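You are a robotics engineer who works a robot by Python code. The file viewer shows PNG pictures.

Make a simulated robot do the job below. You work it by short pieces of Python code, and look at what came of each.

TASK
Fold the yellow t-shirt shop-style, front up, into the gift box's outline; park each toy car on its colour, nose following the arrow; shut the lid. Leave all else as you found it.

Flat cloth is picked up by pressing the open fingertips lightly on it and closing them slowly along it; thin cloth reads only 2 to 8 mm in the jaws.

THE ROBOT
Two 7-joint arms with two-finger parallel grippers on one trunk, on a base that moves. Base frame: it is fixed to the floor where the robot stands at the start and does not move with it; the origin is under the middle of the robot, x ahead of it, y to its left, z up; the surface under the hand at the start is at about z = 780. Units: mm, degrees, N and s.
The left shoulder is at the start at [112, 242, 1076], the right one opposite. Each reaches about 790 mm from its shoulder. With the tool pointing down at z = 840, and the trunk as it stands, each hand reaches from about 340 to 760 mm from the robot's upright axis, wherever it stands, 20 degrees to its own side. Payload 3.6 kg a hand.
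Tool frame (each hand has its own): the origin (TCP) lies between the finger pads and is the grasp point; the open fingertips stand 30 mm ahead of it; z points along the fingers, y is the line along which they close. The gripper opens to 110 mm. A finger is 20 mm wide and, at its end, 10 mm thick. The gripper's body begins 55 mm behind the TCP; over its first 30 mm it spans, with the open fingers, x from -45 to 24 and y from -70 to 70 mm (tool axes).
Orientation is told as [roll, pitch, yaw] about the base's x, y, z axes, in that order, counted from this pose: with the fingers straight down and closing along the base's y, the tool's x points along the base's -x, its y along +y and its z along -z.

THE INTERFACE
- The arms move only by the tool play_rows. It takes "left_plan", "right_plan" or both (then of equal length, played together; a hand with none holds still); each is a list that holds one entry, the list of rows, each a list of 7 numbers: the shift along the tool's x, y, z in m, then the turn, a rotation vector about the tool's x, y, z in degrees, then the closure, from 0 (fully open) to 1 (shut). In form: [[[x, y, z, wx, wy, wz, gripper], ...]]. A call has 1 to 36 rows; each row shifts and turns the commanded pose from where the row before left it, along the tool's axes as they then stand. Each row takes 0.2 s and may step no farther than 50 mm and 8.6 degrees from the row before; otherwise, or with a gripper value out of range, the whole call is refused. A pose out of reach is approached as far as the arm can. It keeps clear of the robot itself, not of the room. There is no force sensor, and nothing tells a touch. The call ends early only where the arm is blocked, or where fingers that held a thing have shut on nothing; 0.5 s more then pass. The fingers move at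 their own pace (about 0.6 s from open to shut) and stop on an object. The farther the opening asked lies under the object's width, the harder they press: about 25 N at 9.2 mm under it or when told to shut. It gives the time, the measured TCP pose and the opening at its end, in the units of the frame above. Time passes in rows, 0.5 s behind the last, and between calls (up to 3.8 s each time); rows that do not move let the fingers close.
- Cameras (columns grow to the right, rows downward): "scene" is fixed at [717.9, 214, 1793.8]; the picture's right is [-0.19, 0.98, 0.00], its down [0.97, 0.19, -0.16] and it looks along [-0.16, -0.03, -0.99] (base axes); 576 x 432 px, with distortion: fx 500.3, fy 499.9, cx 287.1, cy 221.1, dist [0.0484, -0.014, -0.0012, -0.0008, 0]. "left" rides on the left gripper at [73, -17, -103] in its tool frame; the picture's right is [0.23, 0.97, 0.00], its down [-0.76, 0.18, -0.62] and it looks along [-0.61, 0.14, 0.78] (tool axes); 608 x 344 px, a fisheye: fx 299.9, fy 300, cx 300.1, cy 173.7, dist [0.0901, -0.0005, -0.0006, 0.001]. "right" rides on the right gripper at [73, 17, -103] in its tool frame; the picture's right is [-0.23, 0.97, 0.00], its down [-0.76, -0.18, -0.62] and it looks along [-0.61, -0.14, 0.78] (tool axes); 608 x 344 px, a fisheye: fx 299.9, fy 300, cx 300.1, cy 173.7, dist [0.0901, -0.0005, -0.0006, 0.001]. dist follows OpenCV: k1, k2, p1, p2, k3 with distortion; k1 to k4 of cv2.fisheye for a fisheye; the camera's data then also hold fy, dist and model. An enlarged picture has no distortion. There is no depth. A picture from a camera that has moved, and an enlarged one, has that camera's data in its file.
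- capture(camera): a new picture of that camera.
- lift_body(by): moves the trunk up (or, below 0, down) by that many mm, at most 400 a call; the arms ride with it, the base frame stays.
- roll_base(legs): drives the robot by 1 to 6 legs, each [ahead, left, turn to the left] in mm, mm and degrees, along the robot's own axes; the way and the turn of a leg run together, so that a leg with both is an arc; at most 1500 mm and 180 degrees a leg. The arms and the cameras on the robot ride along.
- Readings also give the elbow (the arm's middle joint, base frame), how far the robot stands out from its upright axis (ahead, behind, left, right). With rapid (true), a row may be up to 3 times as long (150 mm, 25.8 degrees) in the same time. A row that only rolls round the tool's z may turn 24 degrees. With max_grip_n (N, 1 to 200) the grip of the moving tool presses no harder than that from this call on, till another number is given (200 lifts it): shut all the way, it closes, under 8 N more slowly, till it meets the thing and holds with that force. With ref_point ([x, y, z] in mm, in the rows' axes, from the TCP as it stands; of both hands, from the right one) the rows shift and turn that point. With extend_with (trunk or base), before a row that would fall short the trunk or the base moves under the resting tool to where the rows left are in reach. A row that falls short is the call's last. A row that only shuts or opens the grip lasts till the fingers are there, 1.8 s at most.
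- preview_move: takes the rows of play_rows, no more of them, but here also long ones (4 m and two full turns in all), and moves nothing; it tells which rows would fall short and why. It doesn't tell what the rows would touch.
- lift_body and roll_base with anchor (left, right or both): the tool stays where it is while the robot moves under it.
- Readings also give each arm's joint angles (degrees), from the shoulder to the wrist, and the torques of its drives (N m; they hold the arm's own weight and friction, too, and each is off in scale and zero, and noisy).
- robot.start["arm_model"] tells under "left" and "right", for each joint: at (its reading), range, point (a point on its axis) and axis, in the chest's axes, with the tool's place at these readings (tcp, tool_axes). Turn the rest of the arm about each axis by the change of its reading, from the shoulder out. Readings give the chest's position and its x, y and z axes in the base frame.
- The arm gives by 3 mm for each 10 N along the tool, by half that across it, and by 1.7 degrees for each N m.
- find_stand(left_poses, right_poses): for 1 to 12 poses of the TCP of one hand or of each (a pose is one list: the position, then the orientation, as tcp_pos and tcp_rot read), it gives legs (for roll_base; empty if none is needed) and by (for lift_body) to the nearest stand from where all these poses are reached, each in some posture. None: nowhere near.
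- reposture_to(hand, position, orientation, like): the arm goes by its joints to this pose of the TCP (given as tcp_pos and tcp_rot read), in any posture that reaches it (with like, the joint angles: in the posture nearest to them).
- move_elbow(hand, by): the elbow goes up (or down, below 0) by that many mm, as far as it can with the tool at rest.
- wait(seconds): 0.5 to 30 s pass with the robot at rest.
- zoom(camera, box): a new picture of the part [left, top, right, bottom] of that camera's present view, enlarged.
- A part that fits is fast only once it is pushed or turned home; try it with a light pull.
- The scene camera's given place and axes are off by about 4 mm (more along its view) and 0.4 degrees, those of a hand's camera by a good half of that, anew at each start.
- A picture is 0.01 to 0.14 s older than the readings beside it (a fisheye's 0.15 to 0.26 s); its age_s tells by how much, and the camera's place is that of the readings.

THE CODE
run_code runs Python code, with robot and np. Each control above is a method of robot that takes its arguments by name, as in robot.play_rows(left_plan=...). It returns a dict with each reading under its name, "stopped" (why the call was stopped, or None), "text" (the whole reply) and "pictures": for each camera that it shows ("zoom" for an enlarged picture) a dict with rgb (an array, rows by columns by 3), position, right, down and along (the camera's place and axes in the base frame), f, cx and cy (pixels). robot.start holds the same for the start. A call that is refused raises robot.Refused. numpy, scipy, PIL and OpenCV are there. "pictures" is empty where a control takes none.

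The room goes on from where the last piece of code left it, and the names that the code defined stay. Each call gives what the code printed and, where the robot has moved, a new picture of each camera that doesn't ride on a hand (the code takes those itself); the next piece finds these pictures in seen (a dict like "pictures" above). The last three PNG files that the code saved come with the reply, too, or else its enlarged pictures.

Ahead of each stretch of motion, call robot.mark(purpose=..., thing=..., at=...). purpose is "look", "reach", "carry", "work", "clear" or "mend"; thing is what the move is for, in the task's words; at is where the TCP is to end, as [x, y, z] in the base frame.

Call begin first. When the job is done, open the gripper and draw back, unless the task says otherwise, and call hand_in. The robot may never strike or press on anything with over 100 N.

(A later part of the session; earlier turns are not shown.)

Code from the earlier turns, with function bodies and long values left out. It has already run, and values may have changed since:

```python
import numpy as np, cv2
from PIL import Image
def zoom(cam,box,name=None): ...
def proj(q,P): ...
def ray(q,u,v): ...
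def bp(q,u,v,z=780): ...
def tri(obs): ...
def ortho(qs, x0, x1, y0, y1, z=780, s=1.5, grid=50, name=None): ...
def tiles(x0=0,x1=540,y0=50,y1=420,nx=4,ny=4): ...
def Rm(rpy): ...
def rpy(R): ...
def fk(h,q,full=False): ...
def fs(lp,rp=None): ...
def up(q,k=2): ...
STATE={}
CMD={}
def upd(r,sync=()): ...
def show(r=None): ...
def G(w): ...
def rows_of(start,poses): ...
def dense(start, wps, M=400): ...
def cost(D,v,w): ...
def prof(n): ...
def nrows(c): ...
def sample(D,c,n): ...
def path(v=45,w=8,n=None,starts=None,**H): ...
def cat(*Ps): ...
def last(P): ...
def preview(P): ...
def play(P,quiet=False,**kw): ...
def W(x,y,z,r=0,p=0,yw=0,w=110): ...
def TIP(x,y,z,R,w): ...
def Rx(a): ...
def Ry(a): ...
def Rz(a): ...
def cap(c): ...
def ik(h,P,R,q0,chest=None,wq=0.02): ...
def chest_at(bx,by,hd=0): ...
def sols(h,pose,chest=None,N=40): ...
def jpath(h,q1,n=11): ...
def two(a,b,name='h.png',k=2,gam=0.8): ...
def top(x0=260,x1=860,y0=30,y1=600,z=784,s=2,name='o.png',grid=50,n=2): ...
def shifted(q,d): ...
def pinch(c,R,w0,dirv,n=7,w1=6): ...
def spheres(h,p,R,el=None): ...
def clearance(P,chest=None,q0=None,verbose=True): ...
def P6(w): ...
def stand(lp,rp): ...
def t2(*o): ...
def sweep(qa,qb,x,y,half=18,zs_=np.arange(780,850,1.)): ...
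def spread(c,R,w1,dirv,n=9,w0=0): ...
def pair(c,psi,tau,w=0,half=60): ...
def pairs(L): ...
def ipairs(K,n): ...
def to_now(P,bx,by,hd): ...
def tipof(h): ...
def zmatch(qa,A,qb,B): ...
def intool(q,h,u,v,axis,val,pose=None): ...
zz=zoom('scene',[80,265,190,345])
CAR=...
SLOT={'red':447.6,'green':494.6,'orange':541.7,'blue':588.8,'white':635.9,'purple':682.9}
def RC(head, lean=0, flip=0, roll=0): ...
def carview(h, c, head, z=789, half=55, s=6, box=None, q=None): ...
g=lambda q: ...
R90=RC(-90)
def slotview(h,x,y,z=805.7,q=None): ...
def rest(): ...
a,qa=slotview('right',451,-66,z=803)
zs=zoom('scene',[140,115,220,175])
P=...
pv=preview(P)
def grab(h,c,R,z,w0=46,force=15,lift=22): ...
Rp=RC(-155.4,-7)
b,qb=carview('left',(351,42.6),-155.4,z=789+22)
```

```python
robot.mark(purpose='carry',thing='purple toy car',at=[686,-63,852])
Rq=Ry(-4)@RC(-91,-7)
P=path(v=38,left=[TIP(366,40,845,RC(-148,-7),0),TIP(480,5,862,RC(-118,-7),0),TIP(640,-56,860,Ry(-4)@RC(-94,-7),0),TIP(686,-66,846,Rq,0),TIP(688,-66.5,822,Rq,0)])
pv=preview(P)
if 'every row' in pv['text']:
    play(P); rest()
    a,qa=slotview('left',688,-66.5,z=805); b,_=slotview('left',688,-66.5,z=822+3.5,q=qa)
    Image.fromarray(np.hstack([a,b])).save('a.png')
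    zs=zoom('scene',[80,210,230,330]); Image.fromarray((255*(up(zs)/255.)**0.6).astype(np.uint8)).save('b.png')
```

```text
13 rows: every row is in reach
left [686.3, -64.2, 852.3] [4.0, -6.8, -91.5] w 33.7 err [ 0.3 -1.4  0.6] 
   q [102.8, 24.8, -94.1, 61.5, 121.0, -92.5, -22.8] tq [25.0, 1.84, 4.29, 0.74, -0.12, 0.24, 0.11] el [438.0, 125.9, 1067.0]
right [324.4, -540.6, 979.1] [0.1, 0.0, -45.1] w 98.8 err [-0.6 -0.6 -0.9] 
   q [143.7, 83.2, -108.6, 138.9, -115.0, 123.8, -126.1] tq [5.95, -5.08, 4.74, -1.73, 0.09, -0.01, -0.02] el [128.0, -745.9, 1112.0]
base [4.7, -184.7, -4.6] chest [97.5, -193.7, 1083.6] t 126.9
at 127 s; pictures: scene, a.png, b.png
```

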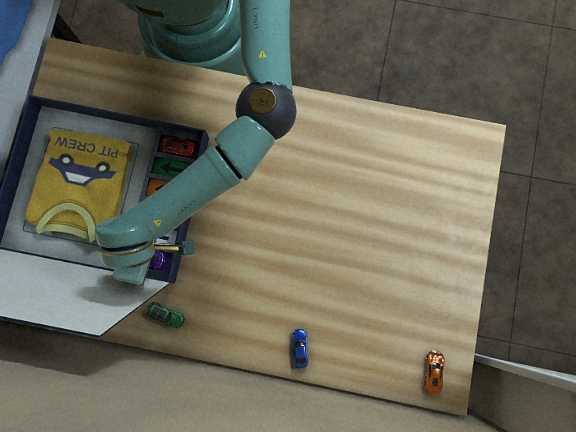

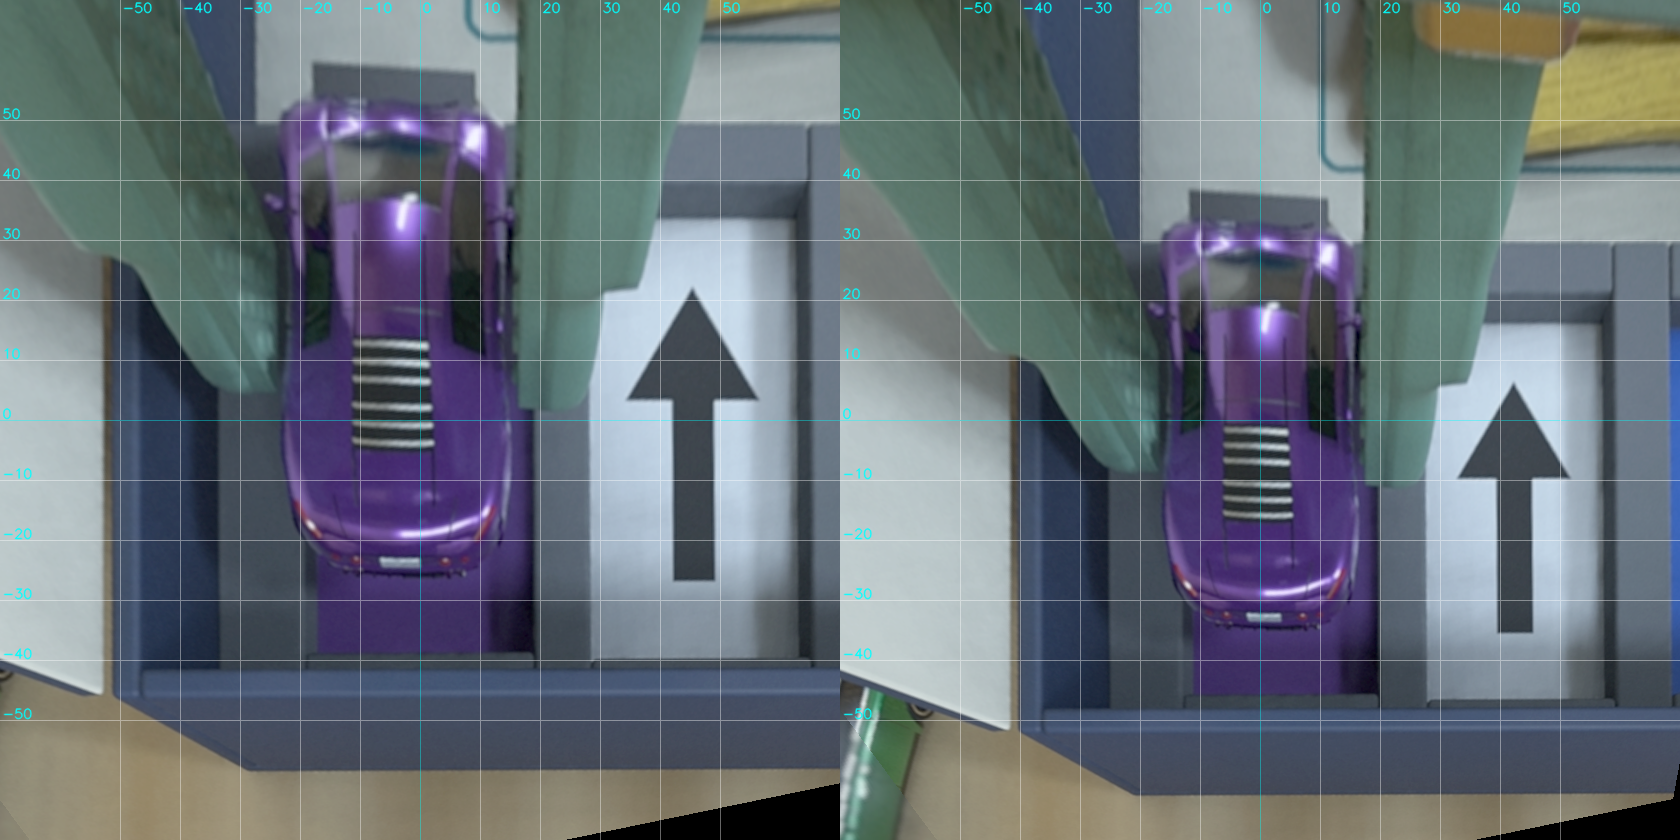

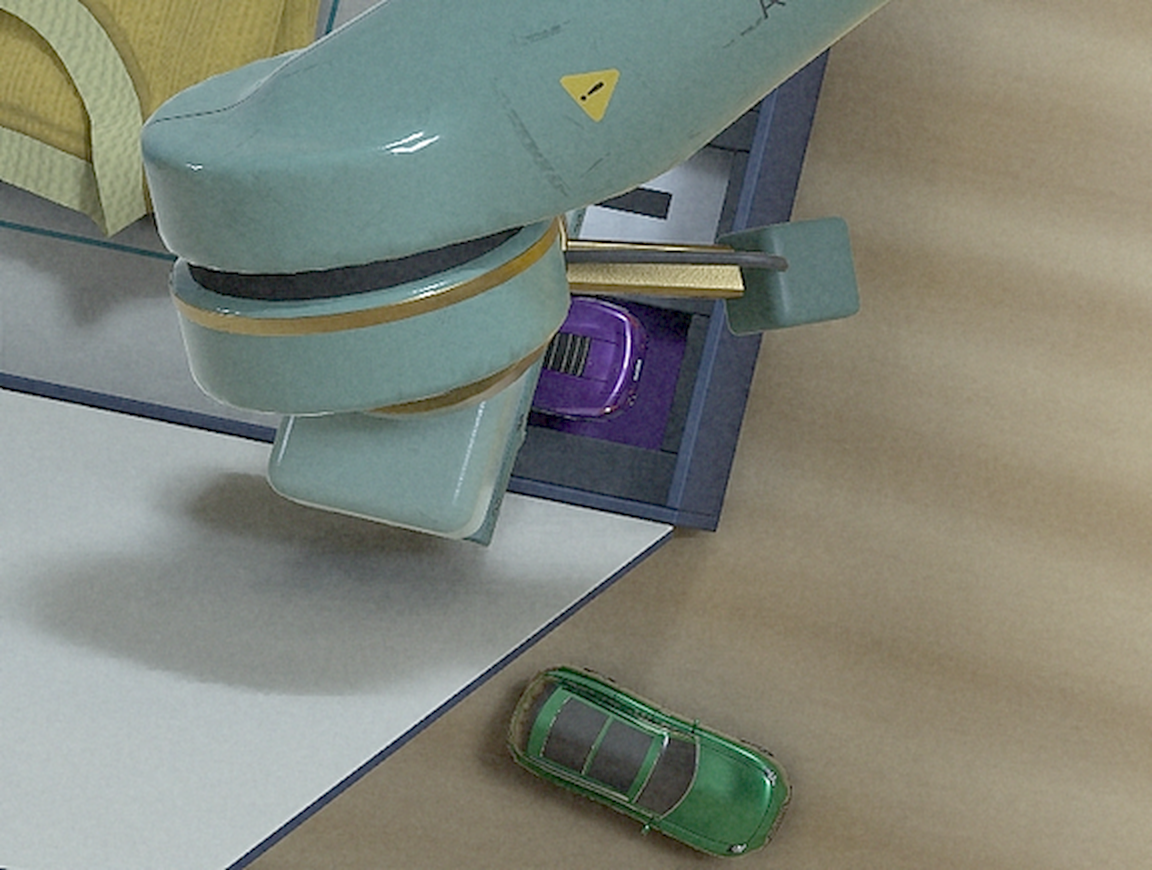

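```python
print('rail corner',bp(zs,489/2,544/2,911))
for u,v in((673,526),(228,868)):
    w=ray(zs,u/2,v/2); print('lid edge',zs['position']+w*(-13.5-214)/w[1])
w=ray(zz,204/2,754/2); print('lid top',zz['position']+w*(-13.5-214)/w[1])
robot.mark(purpose='carry',thing='purple toy car',at=[686,-61,838])
play({'left':[TIP(688,-65,z,Rq,0) for z in(817,812,809.3,808)]})
a,qa=slotview('left',688,-66.5,z=805); Image.fromarray(a).save('a.png')
```

```text
rail corner [733.57305343 -38.3439718  911.        ]
lid edge [720.99144929 -13.5        836.57518931]
lid edge [ 796.63511269  -13.5        1112.61272077]
lid top [ 802.24973293  -13.5        1134.28366087]
left [686.1, -62.0, 839.1] [4.0, -6.8, -91.6] w 33.7 err [ 0.1 -0.7  1.4] 
   q [101.3, 24.9, -93.9, 61.1, 119.6, -91.1, -23.9] tq [21.18, -0.44, 3.6, 1.08, 0.25, 0.27, 0.11] el [438.1, 127.1, 1059.1]
right [324.3, -540.5, 979.2] [0.1, 0.0, -45.1] w 98.8 err [-0.7 -0.5 -0.8] 
   q [143.6, 83.2, -108.6, 138.9, -115.0, 123.8, -126.1] tq [5.86, -5.67, 4.73, -1.68, 0.08, -0.01, 0.0] el [128.0, -745.9, 1112.0]
base [4.7, -184.7, -4.6] chest [97.3, -193.7, 1083.7] t 128.4
at 128 s; pictures: scene, a.png
```

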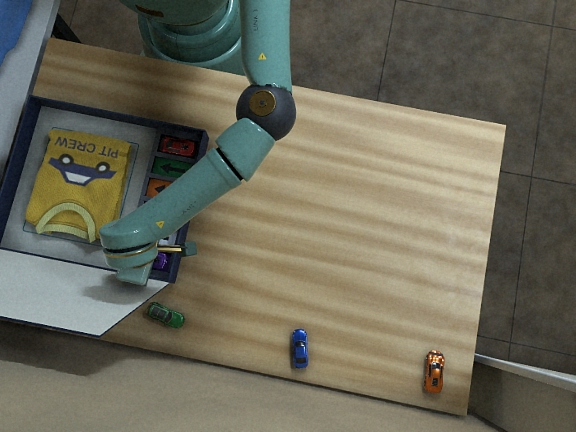

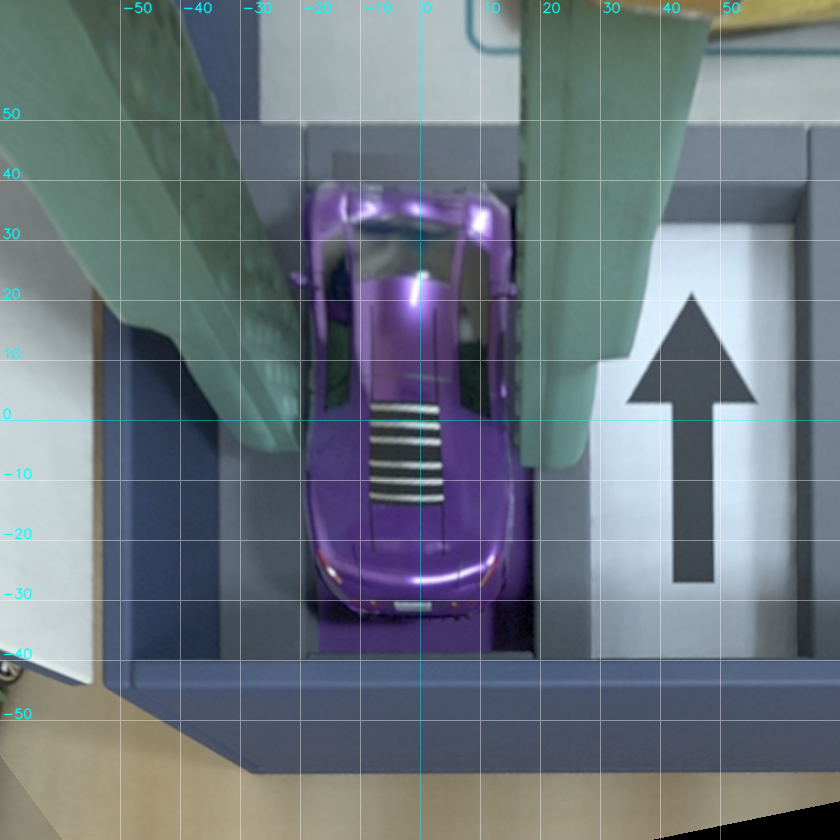

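```python
robot.mark(purpose='clear',thing='purple toy car',at=[682,-61,880])
play({'left':[TIP(688,-65,809,Rq,38.5),TIP(688,-65,810,Rq,38.5),TIP(688,-65,823,Rq,38.5),TIP(686.5,-65,842,Rq,38.5),TIP(685,-65,849,Rq,38.5)]},quiet=True)
a,qa=slotview('left',688,-66.5,z=805); Image.fromarray(a).save('a.png')
Rw=RC(32)
P=path(left=[TIP(620,-40,866,RC(-62,-3),46),TIP(500,35,862,RC(10),50),TIP(450,48,845,Rw,50),TIP(450,48,822,Rw,50)])
P2=path(starts=last(P),left=[TIP(450,48,785,Rw,40),TIP(460,40,850,RC(20),0),TIP(630,-60,860,RC(-88),0),TIP(641,-66,807,R90,0)])
pv=preview(cat(P,P2))
```

```text
37 rows: every row is in reach
at 130 s; pictures: scene, a.png
```

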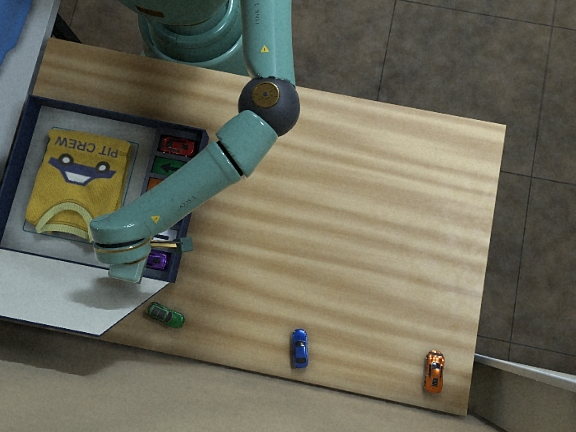

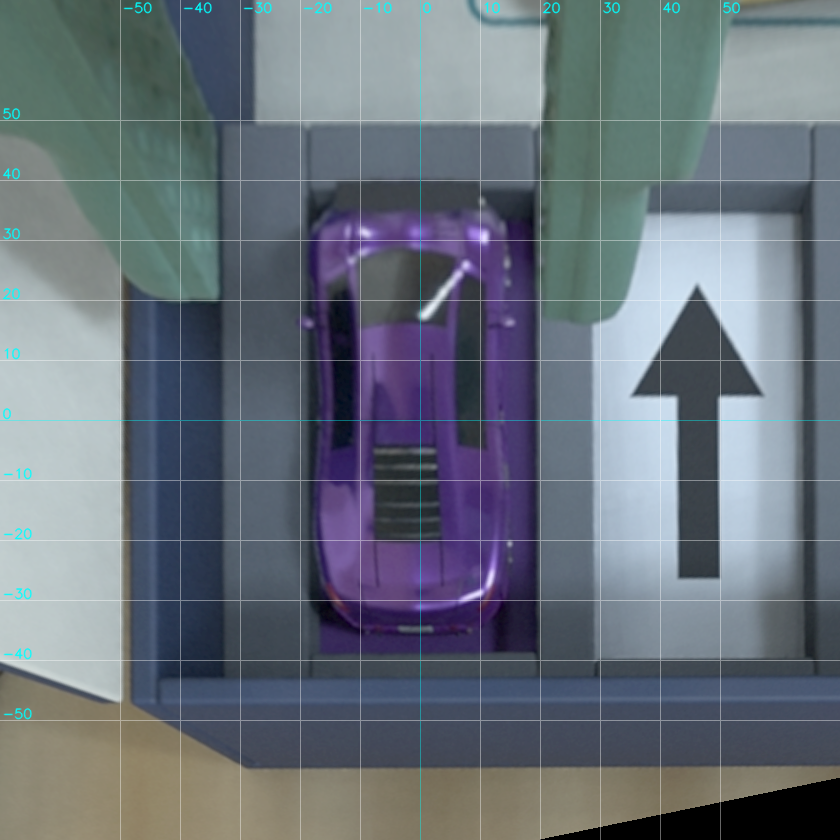

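```python
robot.mark(purpose='reach',thing='white toy car',at=[450,48,852])
play(P); rest()
b,qb=carview('left',(450,48),32); Image.fromarray(b).save('a.png')
zs=zoom('scene',[115,225,195,285]); Image.fromarray((255*(up(zs)/255.)**0.6).astype(np.uint8)).save('b.png')
```

```text
left [449.6, 47.8, 852.6] [0.0, -0.1, 31.7] w 49.8 err [-0.4 -0.2  0.6] 
   q [127.5, 61.1, -123.8, 128.4, 115.0, -86.4, 125.7] tq [14.94, -3.3, 4.3, 0.2, 0.07, 0.16, 0.03] el [322.0, 292.9, 1129.0]
right [324.4, -540.5, 979.2] [0.1, 0.0, -45.1] w 98.8 err [-0.6 -0.5 -0.8] 
   q [143.9, 83.2, -108.4, 139.0, -114.9, 124.1, -126.3] tq [6.08, -6.03, 4.73, -1.77, 0.06, -0.01, 0.0] el [128.0, -746.1, 1111.0]
base [4.7, -184.7, -4.6] chest [98.0, -193.5, 1082.5] t 134.0
at 134 s; pictures: scene, a.png, b.png
```

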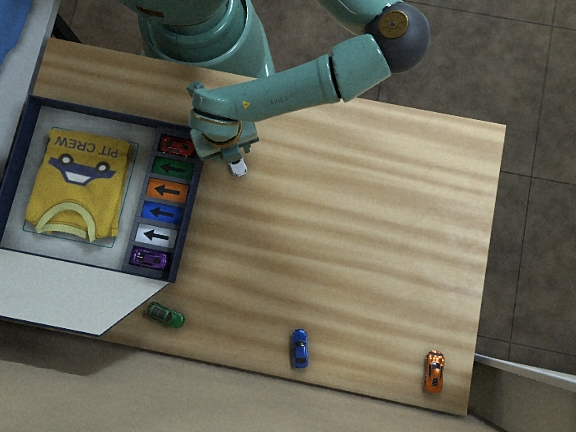

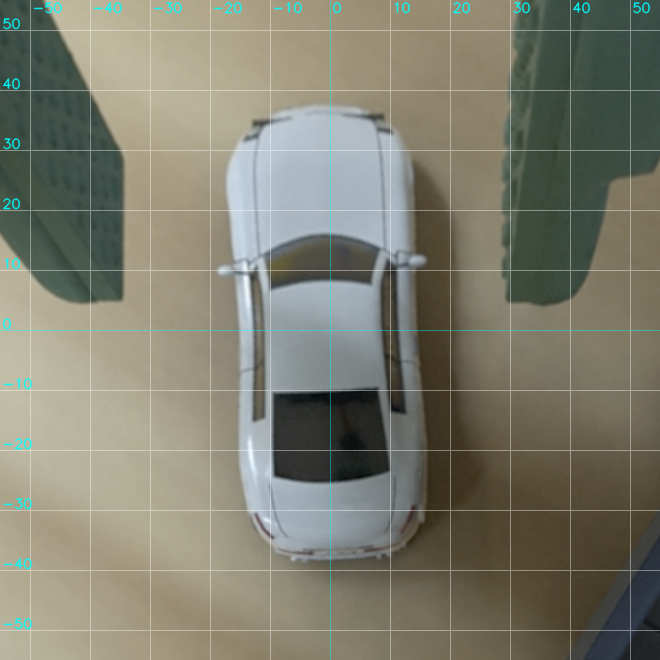

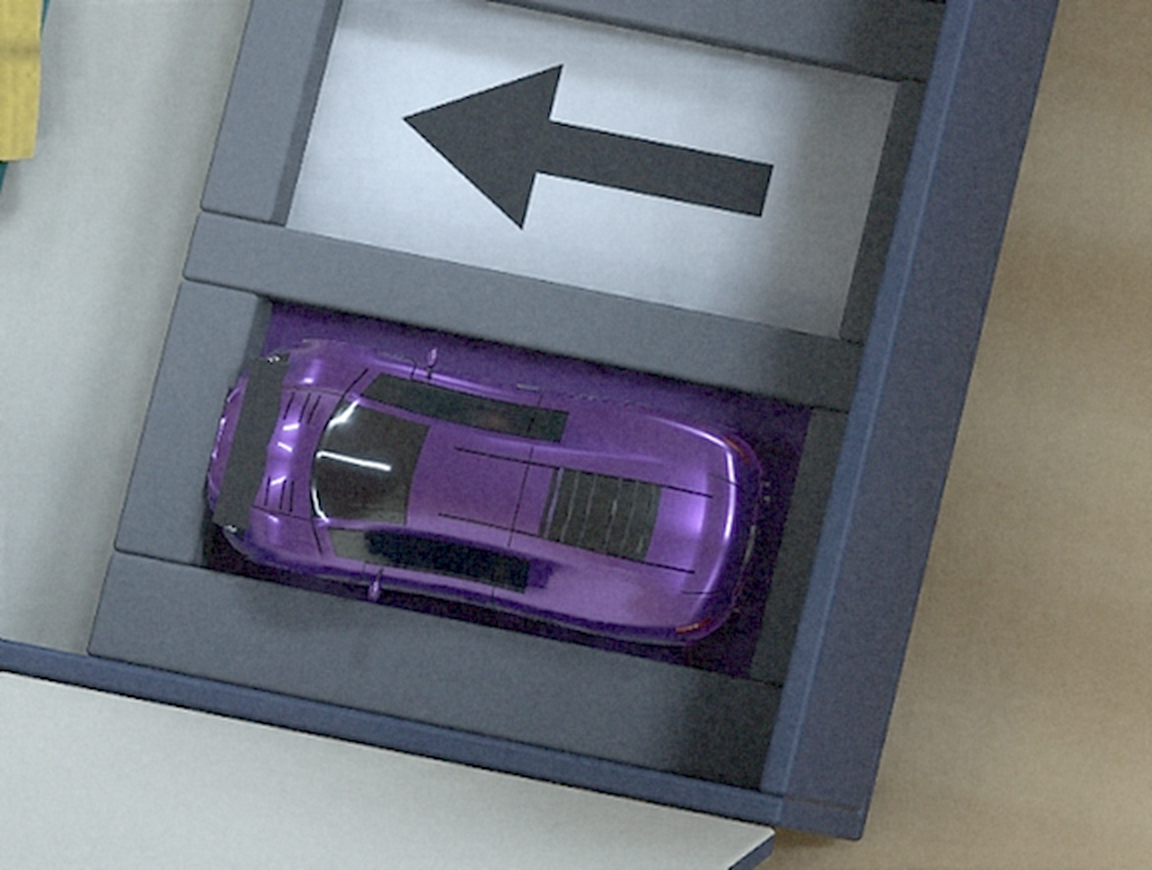

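```python
Image.fromarray((255*(up(qa[1])/255.)**0.6).astype(np.uint8)).save('a.png')
zs2=zoom('scene',[140,118,220,178]); 
A=ortho(zs2,420,475,-120,-15,805,10,0); B=ortho(zs,655,710,-120,-15,805,10,0)
im=(255*(np.vstack([A,B])/255.)**0.55).astype(np.uint8).copy()
for y in range(-120,-15,10):
    cv2.line(im,((y+120)*10,0),((y+120)*10,1100),(0,255,255),1); cv2.putText(im,str(y),((y+120)*10+2,14),0,0.5,(0,255,255),1)
Image.fromarray(im).save('b.png')
```

```text
at 134 s; pictures: a.png, b.png
```

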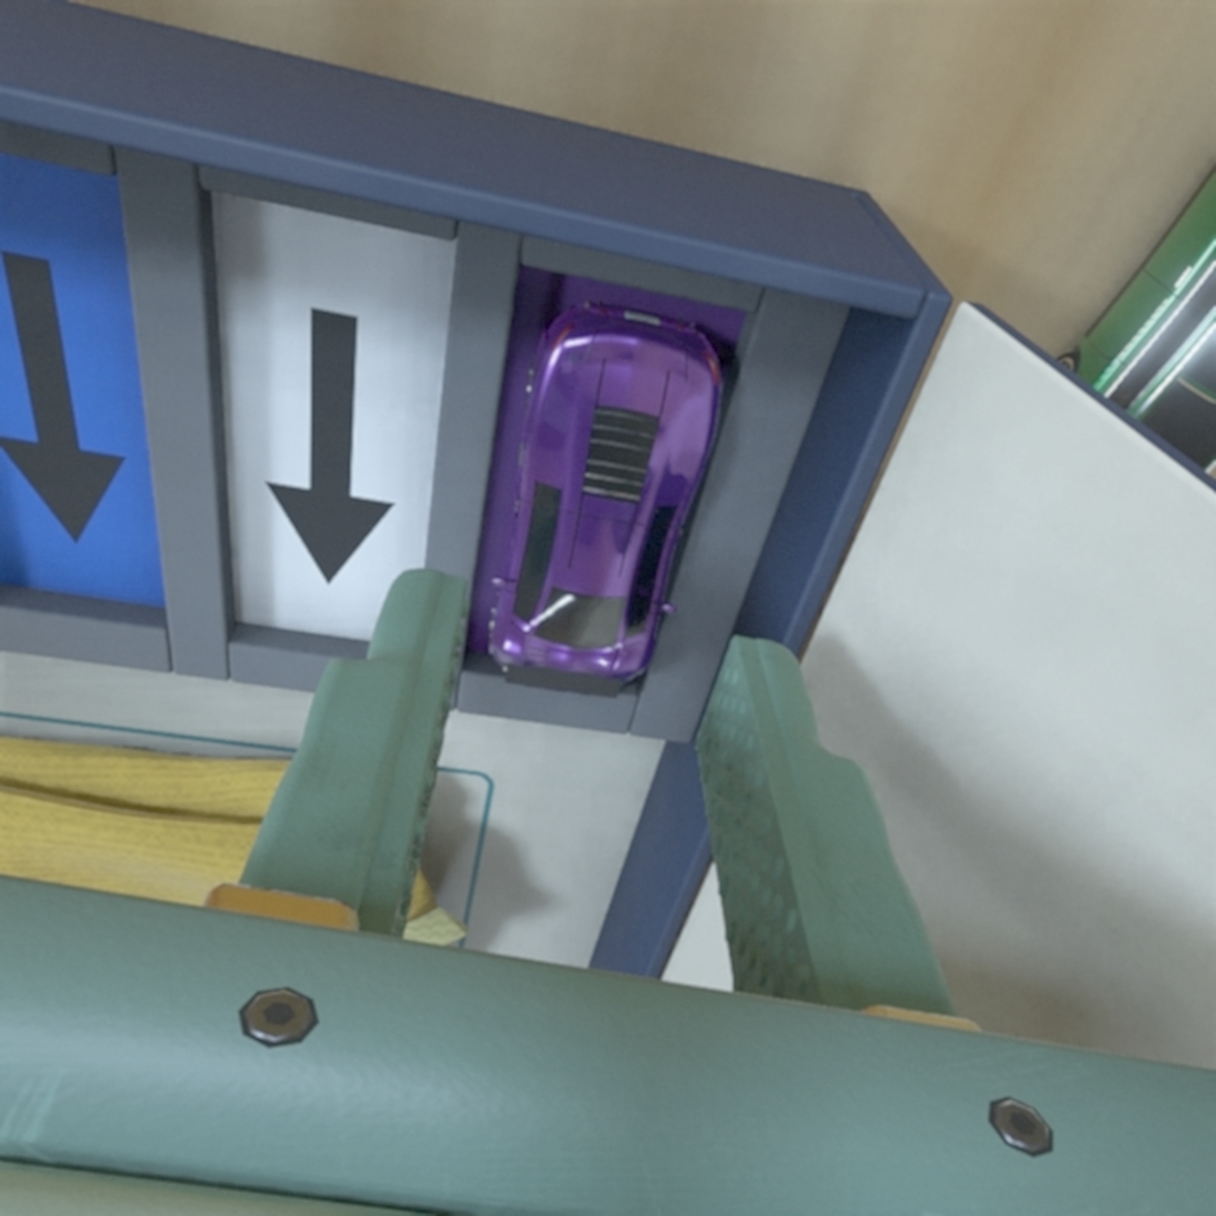

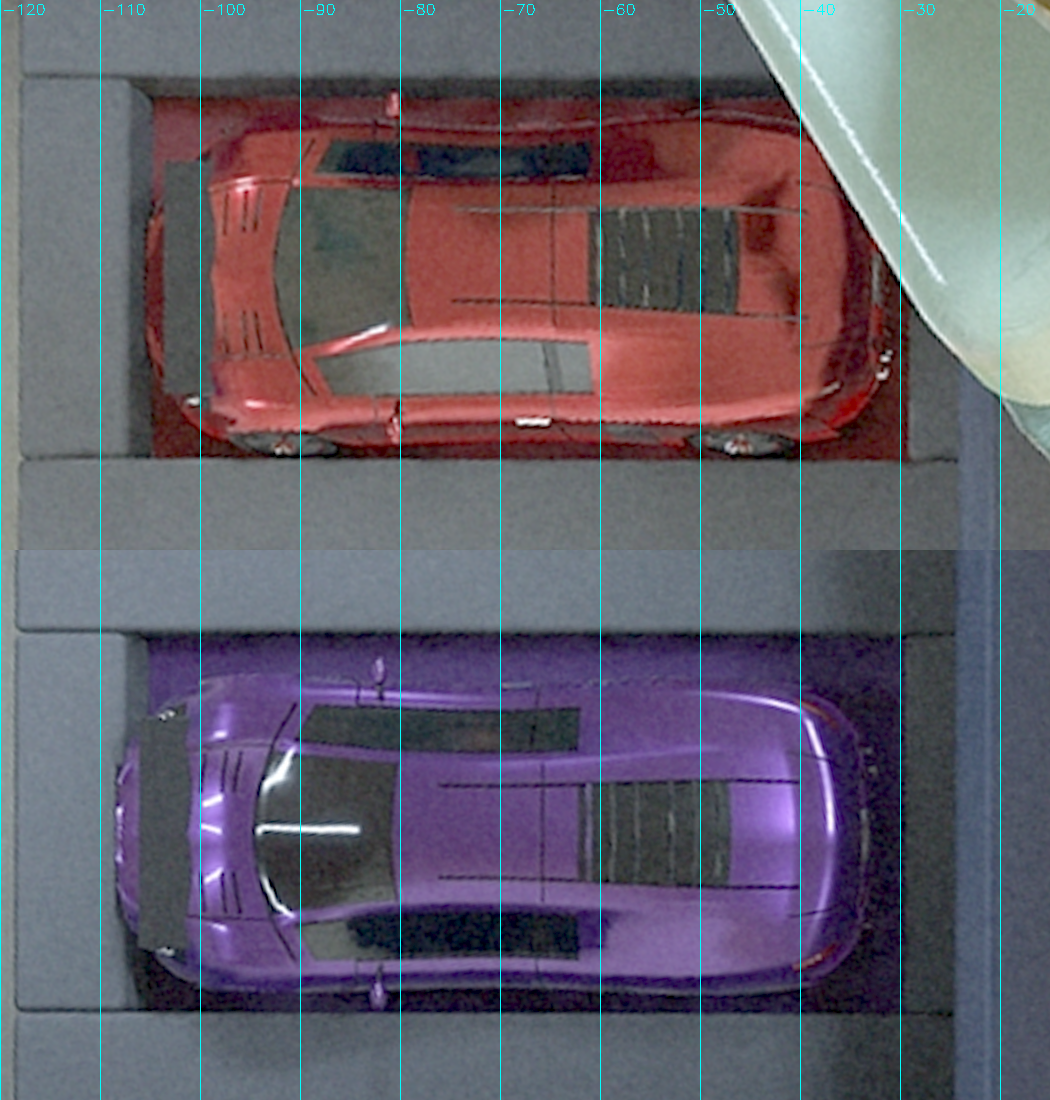

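```python
robot.mark(purpose='reach',thing='white toy car',at=[451,47.4,815])
Rw=RC(34.3)
r=grab('left',(451,47.4),Rw,785.5)
if not r['stopped'] and STATE['left_width']>26:
    robot.mark(purpose='carry',thing='white toy car',at=[641,-66,850])
    P=path(v=38,left=[TIP(458,44,845,RC(22),0),TIP(540,0,862,RC(-30),0),TIP(630,-58,858,RC(-82),0),TIP(641,-65.5,842,R90,0),TIP(641,-65.5,820,R90,0)])
    pv=preview(P)
    if 'every row' in pv['text']:
        play(P); rest()
        a,qa=slotview('left',641,-66.5,z=805); b,_=slotview('left',641,-66.5,z=820,q=qa)
        Image.fromarray(np.hstack([a,b])).save('a.png')
```

```text
closed 32.5 err [ 0.2 -0.6  0.5]
left [451.0, 46.8, 837.3] [0.2, 0.0, 34.3] w 32.5 err [ 0.  -0.6 -0.2] 
   q [124.9, 60.3, -124.0, 127.5, 112.4, -84.5, 127.9] tq [15.33, -2.85, 4.44, 0.35, 0.07, -0.04, 0.02] el [327.0, 290.1, 1122.1]
right [324.3, -540.4, 979.1] [0.1, 0.1, -45.1] w 98.8 err [-0.7 -0.4 -0.9] 
   q [143.9, 83.2, -108.4, 138.9, -114.9, 124.1, -126.3] tq [6.39, -5.61, 4.83, -1.68, 0.09, 0.05, -0.01] el [128.0, -746.1, 1111.0]
base [4.7, -184.7, -4.6] chest [97.9, -193.4, 1082.5] t 137.7
18 rows: every row is in reach
left [641.4, -65.7, 850.3] [-0.1, -0.2, -90.0] w 32.5 err [ 0.4 -0.2  0.3] 
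   q [103.7, 26.9, -95.2, 72.7, 122.3, -101.3, -8.3] tq [24.44, 1.53, 4.79, 0.67, -0.08, 0.09, 0.14] el [436.2, 138.1, 1068.9]
right [324.4, -540.5, 979.2] [0.1, 0.1, -45.1] w 98.8 err [-0.6 -0.5 -0.8] 
   q [143.9, 83.2, -108.4, 138.9, -114.9, 124.1, -126.3] tq [6.21, -5.39, 4.76, -1.72, 0.08, 0.0, -0.01] el [128.0, -746.1, 1111.0]
base [4.7, -184.7, -4.6] chest [98.0, -193.5, 1082.6] t 141.7
at 142 s; pictures: scene, a.png
```

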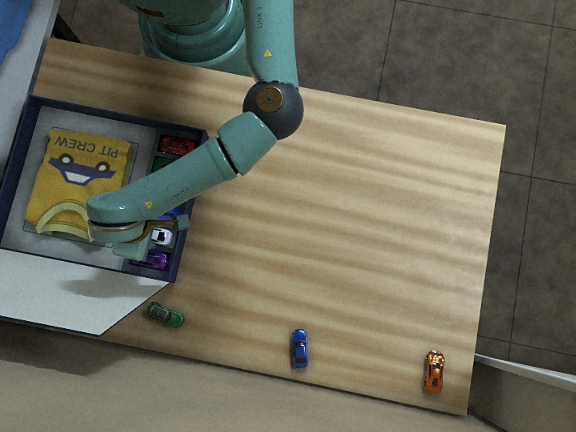

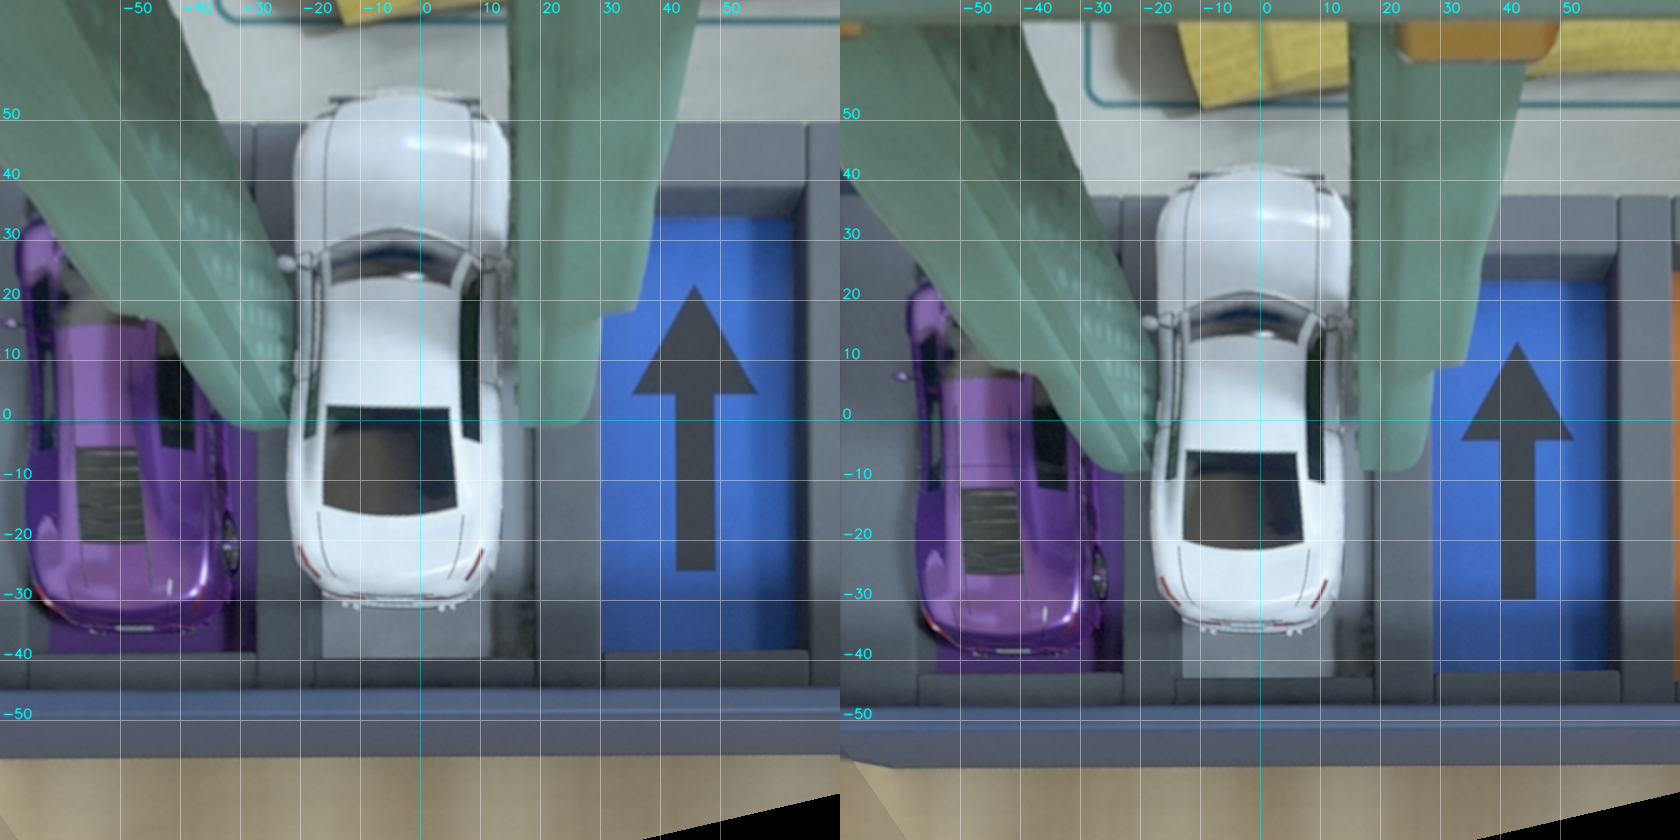

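```python
def park(h,x,y,R,z=805.5,wopen=37.5,up_=40):
    r=play({h:[TIP(x,y,zz_,R,0) for zz_ in(z+11,z+5,z+1.5,z)]},quiet=True); print('landed err',np.round(np.array(STATE[h+'_tcp_pos'])-CMD[h][0],1),STATE[h+'_width'],r['stopped'])
    return r
def letgo(h,x,y,R,z=806.5,wopen=37.5,top=846):
    return play({h:[TIP(x,y,z,R,wopen),TIP(x,y,z+1,R,wopen),TIP(x,y,z+13,R,wopen),TIP(x,y,top-7,R,wopen),TIP(x,y,top,R,wopen)]},quiet=True)
robot.mark(purpose='carry',thing='white toy car',at=[639,-63.5,835.5])
park('left',638.9,-63.4,R90)
a,qa=slotview('left',641,-66.5,z=805); Image.fromarray(a).save('a.png')
```

```text
landed err [ 0.  -0.4  1.5] 32.5 None
at 143 s; pictures: scene, a.png
```

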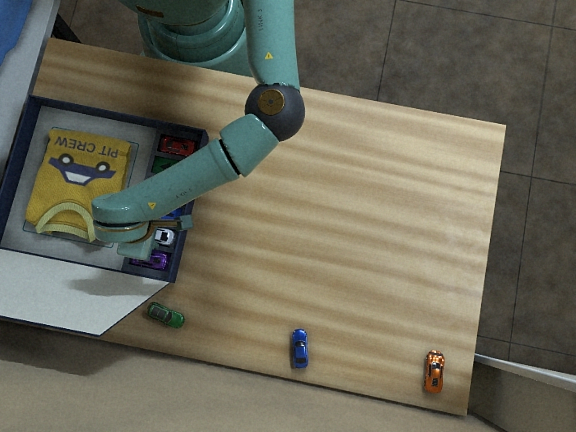

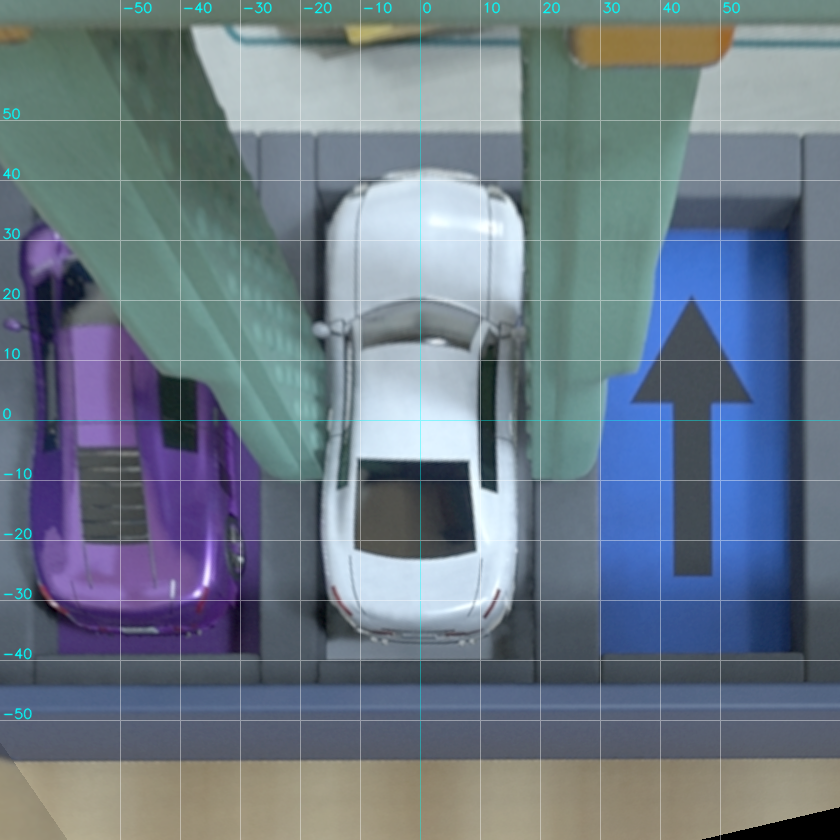

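```python
robot.mark(purpose='clear',thing='white toy car',at=[639,-63.5,865])
letgo('left',638.9,-63.4,R90,top=835)
robot.mark(purpose='mend',thing='purple toy car',at=[687,-106,840])
Rq=Ry(-4)@RC(-90,-7)
P=path(v=22,left=[TIP(665,-100,838,Ry(-2)@RC(-90,-4),14),TIP(686,-119,828,Rq,0),TIP(688,-119,810.5,Rq,0)])
P=cat(P,{'left':[TIP(688,y,810.5,Rq,0) for y in(-117,-114,-111.5,-109.5)]})
pv=preview(P)
if 'every row' in pv['text']:
    play(P); rest()
    a,qa=slotview('left',665,-66.5,z=805); Image.fromarray(a).save('a.png')
```

```text
10 rows: every row is in reach
left [686.1, -106.0, 840.5] [3.9, -7.0, -90.4] w 0.0 err [ 0.2 -0.2  0.3] 
   q [99.4, 18.9, -89.3, 57.7, 116.9, -94.1, -18.7] tq [25.82, 1.26, 4.26, 0.78, 0.06, 0.08, 0.05] el [444.0, 94.1, 1048.9]
right [324.4, -540.6, 979.1] [0.1, 0.1, -45.1] w 98.8 err [-0.6 -0.6 -0.9] 
   q [143.9, 83.2, -108.5, 138.9, -114.9, 124.1, -126.2] tq [6.19, -5.72, 4.82, -1.68, 0.09, 0.05, -0.01] el [128.0, -746.1, 1111.0]
base [4.7, -184.7, -4.6] chest [98.0, -193.6, 1082.6] t 147.0
at 148 s; pictures: scene, a.png
```

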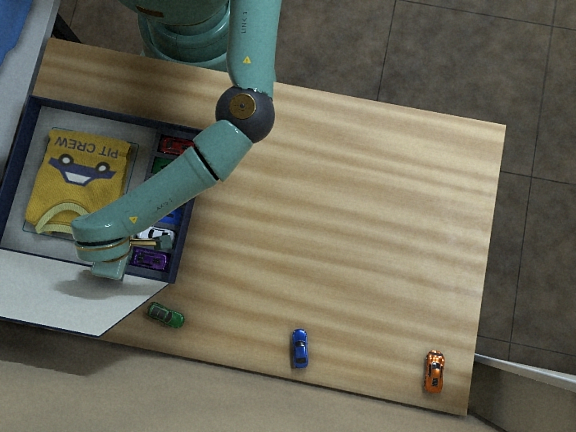

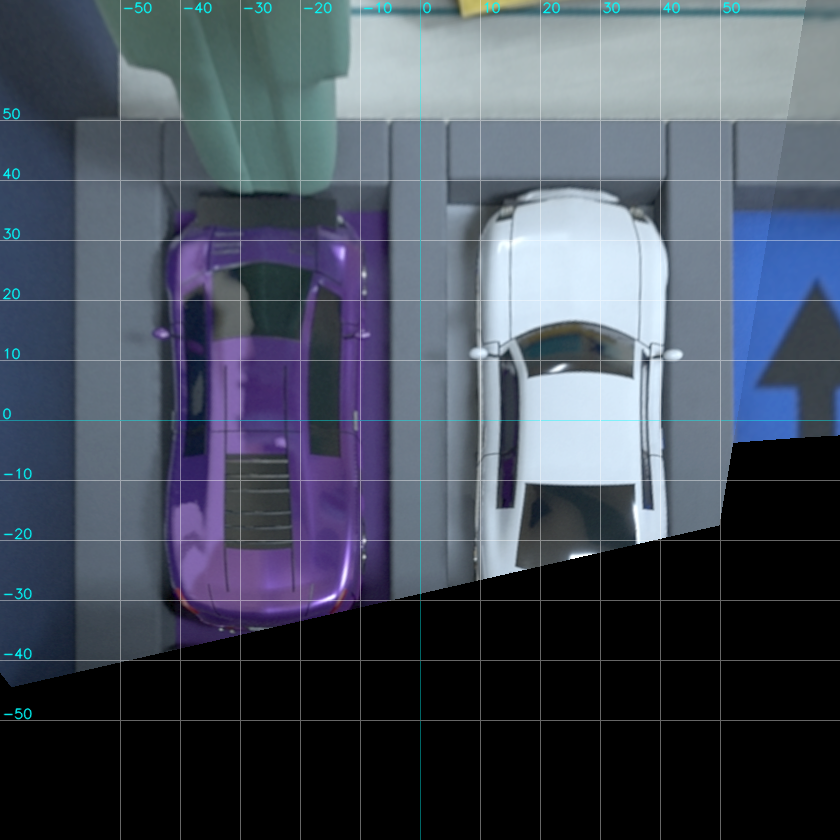

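```python
robot.mark(purpose='clear',thing='purple toy car',at=[660,60,900])
P=path(v=40,left=[TIP(687,-111,835,Rq,0),TIP(672,-60,868,RC(-92,-10),25),TIP(660,50,872,RC(-98,-16),46)])
pv=preview(P)
if 'every row' in pv['text']:
    play(P)
    zs=zoom('scene',[115,215,205,285]); zs2=zoom('scene',[140,118,220,178])
    def slotsheet(L,name='b.png'):
        im=(255*(np.vstack([ortho(q,SLOT[n]-24,SLOT[n]+24,-120,-15,805,10,0) for n,q in L])/255.)**0.55).astype(np.uint8).copy()
        for y in range(-120,-15,10):
            cv2.line(im,((y+120)*10,0),((y+120)*10,im.shape[0]),(0,255,255),1); cv2.putText(im,str(y),((y+120)*10+2,14),0,0.5,(0,255,255),1)
        Image.fromarray(im).save(name)
    slotsheet([('red',zs2),('white',zs),('purple',zs)])
```

```text
7 rows: every row is in reach
left [661.4, 57.7, 900.7] [0.0, -16.1, -98.1] w 46.8 err [ 0.2 -0.5 -0.1] 
   q [101.0, 42.7, -81.5, 65.7, 134.5, -107.8, -36.0] tq [22.19, 1.07, 4.62, 0.94, 0.24, 0.3, 0.06] el [398.9, 216.0, 1066.0]
right [324.4, -540.5, 979.1] [0.1, 0.1, -45.1] w 98.8 err [-0.6 -0.5 -0.9] 
   q [143.8, 83.2, -108.5, 138.9, -114.9, 124.0, -126.2] tq [6.09, -5.91, 4.86, -1.69, 0.09, 0.05, -0.01] el [128.0, -746.1, 1111.0]
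base [4.7, -184.7, -4.6] chest [97.8, -193.5, 1082.9] t 149.6
at 150 s; pictures: scene, b.png
```

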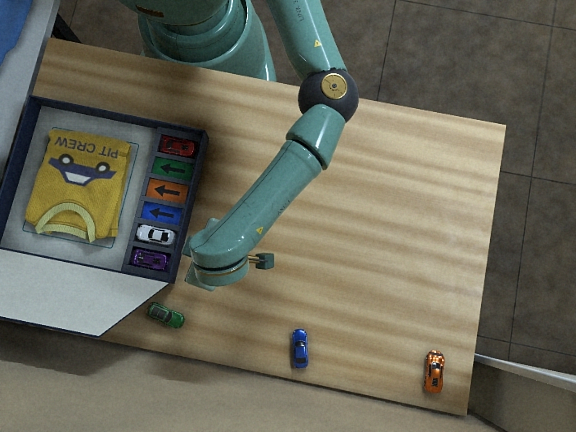

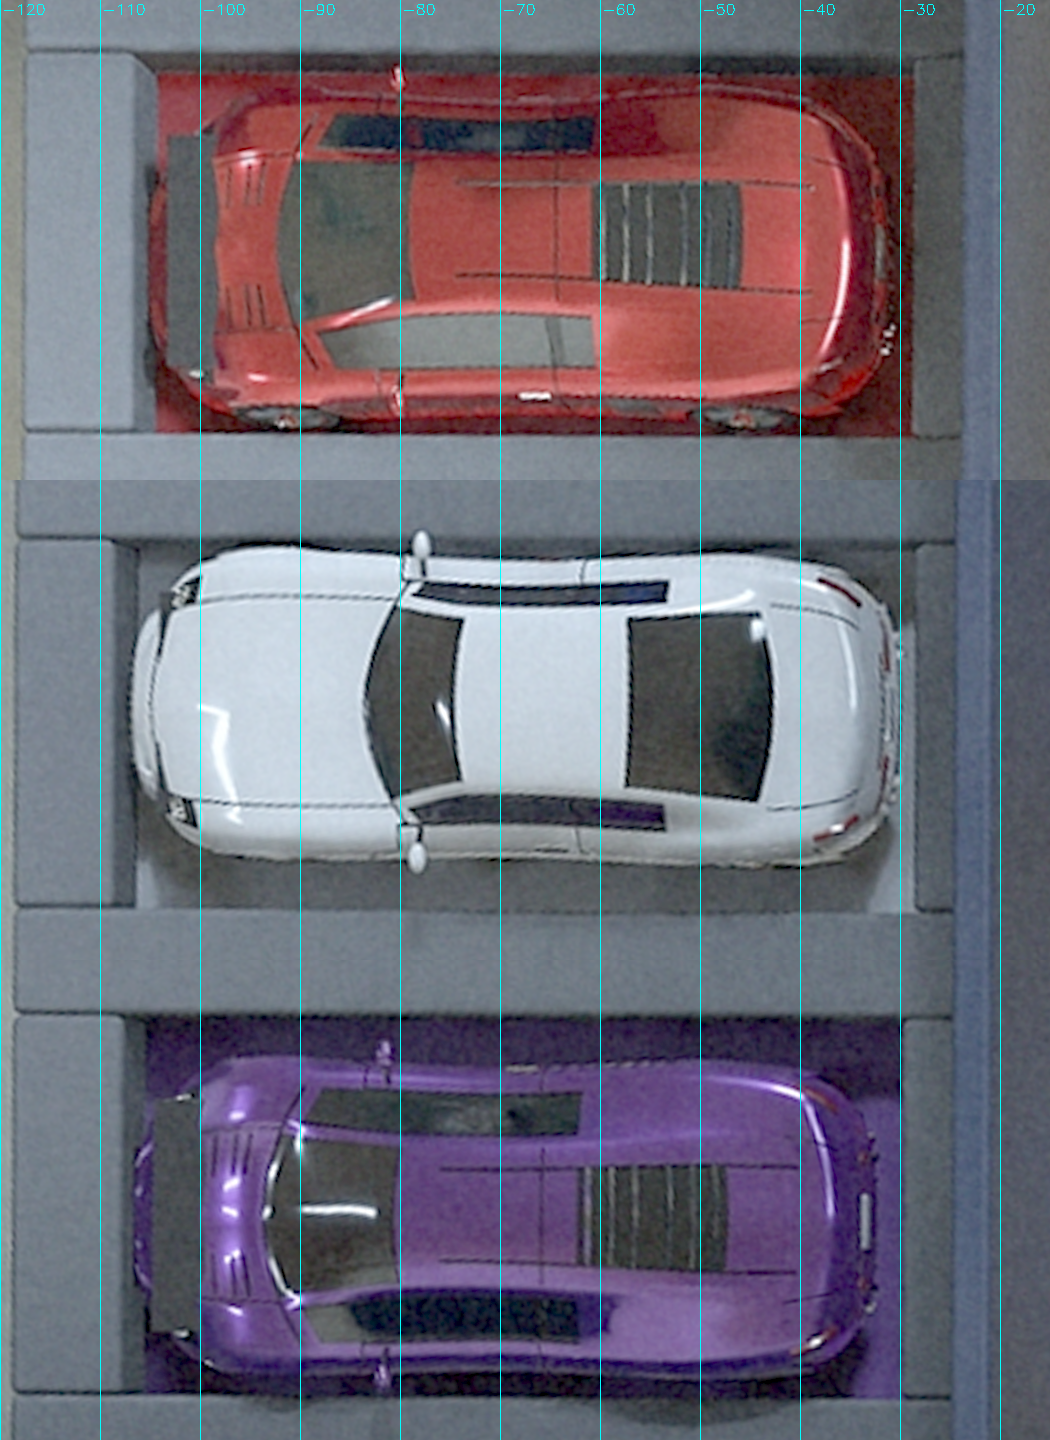

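```python
def boxpts(x0,x1,y0,y1,z0,z1,n=7):
    g=np.stack(np.meshgrid(np.linspace(x0,x1,n),np.linspace(y0,y1,n),np.linspace(z0,z1,n)),-1).reshape(-1,3); return g
def cyl(r,z0,z1): 
    a=np.linspace(0,6.283,24); return np.array([[r*np.cos(t),r*np.sin(t),z] for t in a for z in np.linspace(z0,z1,5)])
HP={'rail':boxpts(-22,22,-56,56,-76,-55),'housing':boxpts(-28,28,-56,56,-112,-76),'bulge':boxpts(-50,-20,-20,20,-112,-57),'flange':cyl(42,-150,-112),'wrist':cyl(52,-235,-150),'cam':boxpts(64,100,-38,2,-134,-94),'fing':boxpts(-10,10,-40,40,-55,30)}
def lidgap(p,R,ang=105.3,off=(0,0)):
    a=np.radians(ang); u=np.array([-np.cos(a),0,np.sin(a)]); n=np.array([np.sin(a),0,np.cos(a)]); out={}
    for k,g in HP.items():
        Q=p+g@R.T-[721+off[0],off[1],836.6]; s=Q@u; t=Q@n; y=Q[:,1]
        d=np.sqrt(np.maximum(0,np.maximum(-s,s-309))**2+np.maximum(0,np.maximum(-t,t-4.5))**2+np.maximum(0,np.maximum(y+13.5,-378-y))**2)
        out[k]=round(float(d.min()))
    out['wall']=round(858+off[0]-max((p+g@R.T)[:,0].max() for g in HP.values())); return out
hg=78.5; f=np.array([np.cos(np.radians(hg)),np.sin(np.radians(hg)),0])
Rg=RC(hg,20,1,-3); print(Rg[:,2])
cg=np.array([784.7,-16.5,787])+8*f
for d in ((0,0,0),(0,6,16),(-2,14,32),(-6,35,45),(-20,70,65)): print(d,lidgap(*TIP(*(cg+d),Rg,46)[:2]))
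stand_=(75,60,-15)
# emulated run from the new stand
st0={'left':(np.array([790,60,885.]),Rg,G(46))}
Pt=path(starts={'left':TIP(775,60,860,Rg,46)},left=[TIP(*cg,Rg,46)])
Pt=cat(Pt,path(starts=last(Pt),left=[TIP(770,60,860,Rg,0),TIP(640,60,875,RC(0,20,1),0),TIP(520,-50,865,RC(-80,20,1),0),TIP(498,-75,810,RC(-90,20,1),0)]))
Pn=to_now(Pt,*stand_); Pn=cat(path(left=[Pn['left'][0]]),Pn); preview(Pn)
q,e=ik('left',*Pn['left'][0][:2],STATE['left_joint angles'])
for w in Pn['left']: q,e=ik('left',w[0],w[1],q)
print(np.round(q),e)
```

```text
[-0.01999543 -0.34495885 -0.9384048 ]
(0, 0, 0) {'rail': 24, 'housing': 24, 'bulge': 12, 'flange': 25, 'wrist': 23, 'cam': 117, 'fing': 28, 'wall': 8}
(0, 6, 16) {'rail': 28, 'housing': 29, 'bulge': 12, 'flange': 29, 'wrist': 28, 'cam': 122, 'fing': 28, 'wall': 8}
(-2, 14, 32) {'rail': 35, 'housing': 35, 'bulge': 11, 'flange': 33, 'wrist': 34, 'cam': 128, 'fing': 29, 'wall': 10}
(-6, 35, 45) {'rail': 54, 'housing': 55, 'bulge': 28, 'flange': 52, 'wrist': 53, 'cam': 147, 'fing': 41, 'wall': 14}
(-20, 70, 65) {'rail': 85, 'housing': 84, 'bulge': 58, 'flange': 85, 'wrist': 89, 'cam': 178, 'fing': 71, 'wall': 28}
34 rows: every row is in reach
[  88.   -4.  -82.   83.  145. -158. -100.] 0.0007285174690334357
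at 150 s; pictures: scene
```

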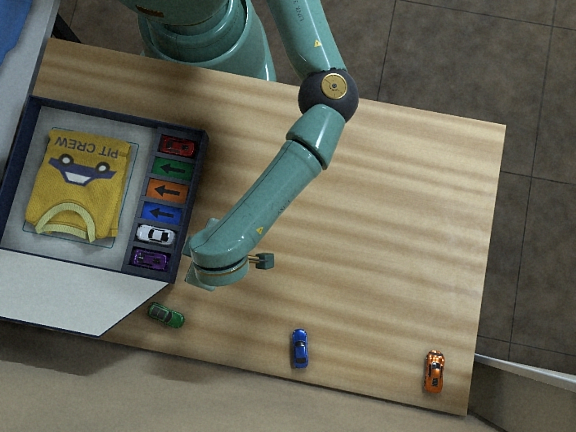

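```python
for n in ('blue','orange'):
    x,y,hd=CAR[n]; f=np.array([np.cos(np.radians(hd)),np.sin(np.radians(hd)),0]); c=np.array([x,y,786])+3*f
    for lean,flip in((14,0),(7,1)):
        R=RC(hd,lean,flip); print(n,lean,flip,'wall',lidgap(*TIP(*c,R,46)[:2])['wall'])
        c2=c+[4,0,0]; hm=(hd-90)/2
        Pt=path(starts={'left':TIP(*(c2+[-30,0,70]),R,46)},left=[TIP(*c2,R,46)])
        Pt=cat(Pt,path(starts=last(Pt),left=[TIP(*(c2+[-25,0,60]),R,0),TIP(660,(y-60)/2,870,RC(hm,lean,flip),0),TIP(SLOT[n]+10,-55,860,RC(-92,lean,flip),0),TIP(SLOT[n]+4,-69,809,RC(-90,lean,flip),0)]))
        Pn=to_now(Pt,*stand_); Pn=cat(path(left=[Pn['left'][0]]),Pn); preview(Pn)
```

```text
blue 14 0 wall 0
27 rows: every row is in reach
blue 7 1 wall 23
34 rows: left hand would fall short: row 32 (row 32: joint 5, 7 at its end (1 is at the shoulder); short by 4.0 mm and 1.0 degrees; another posture of the arm reaches the last pose; with extend_with the robot looks for a place from which the rows are in reach)
orange 14 0 wall 7
33 rows: every row is in reach
orange 7 1 wall 34
38 rows: left hand would fall short: row 18, 19 (row 18: joint 5, 7 at its end (1 is at the shoulder); short by 14.0 mm and 3.0 degrees; another posture of the arm reaches the last pose; with extend_with the robot looks for a place from which the rows are in reach)
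at 150 s; pictures: scene
```

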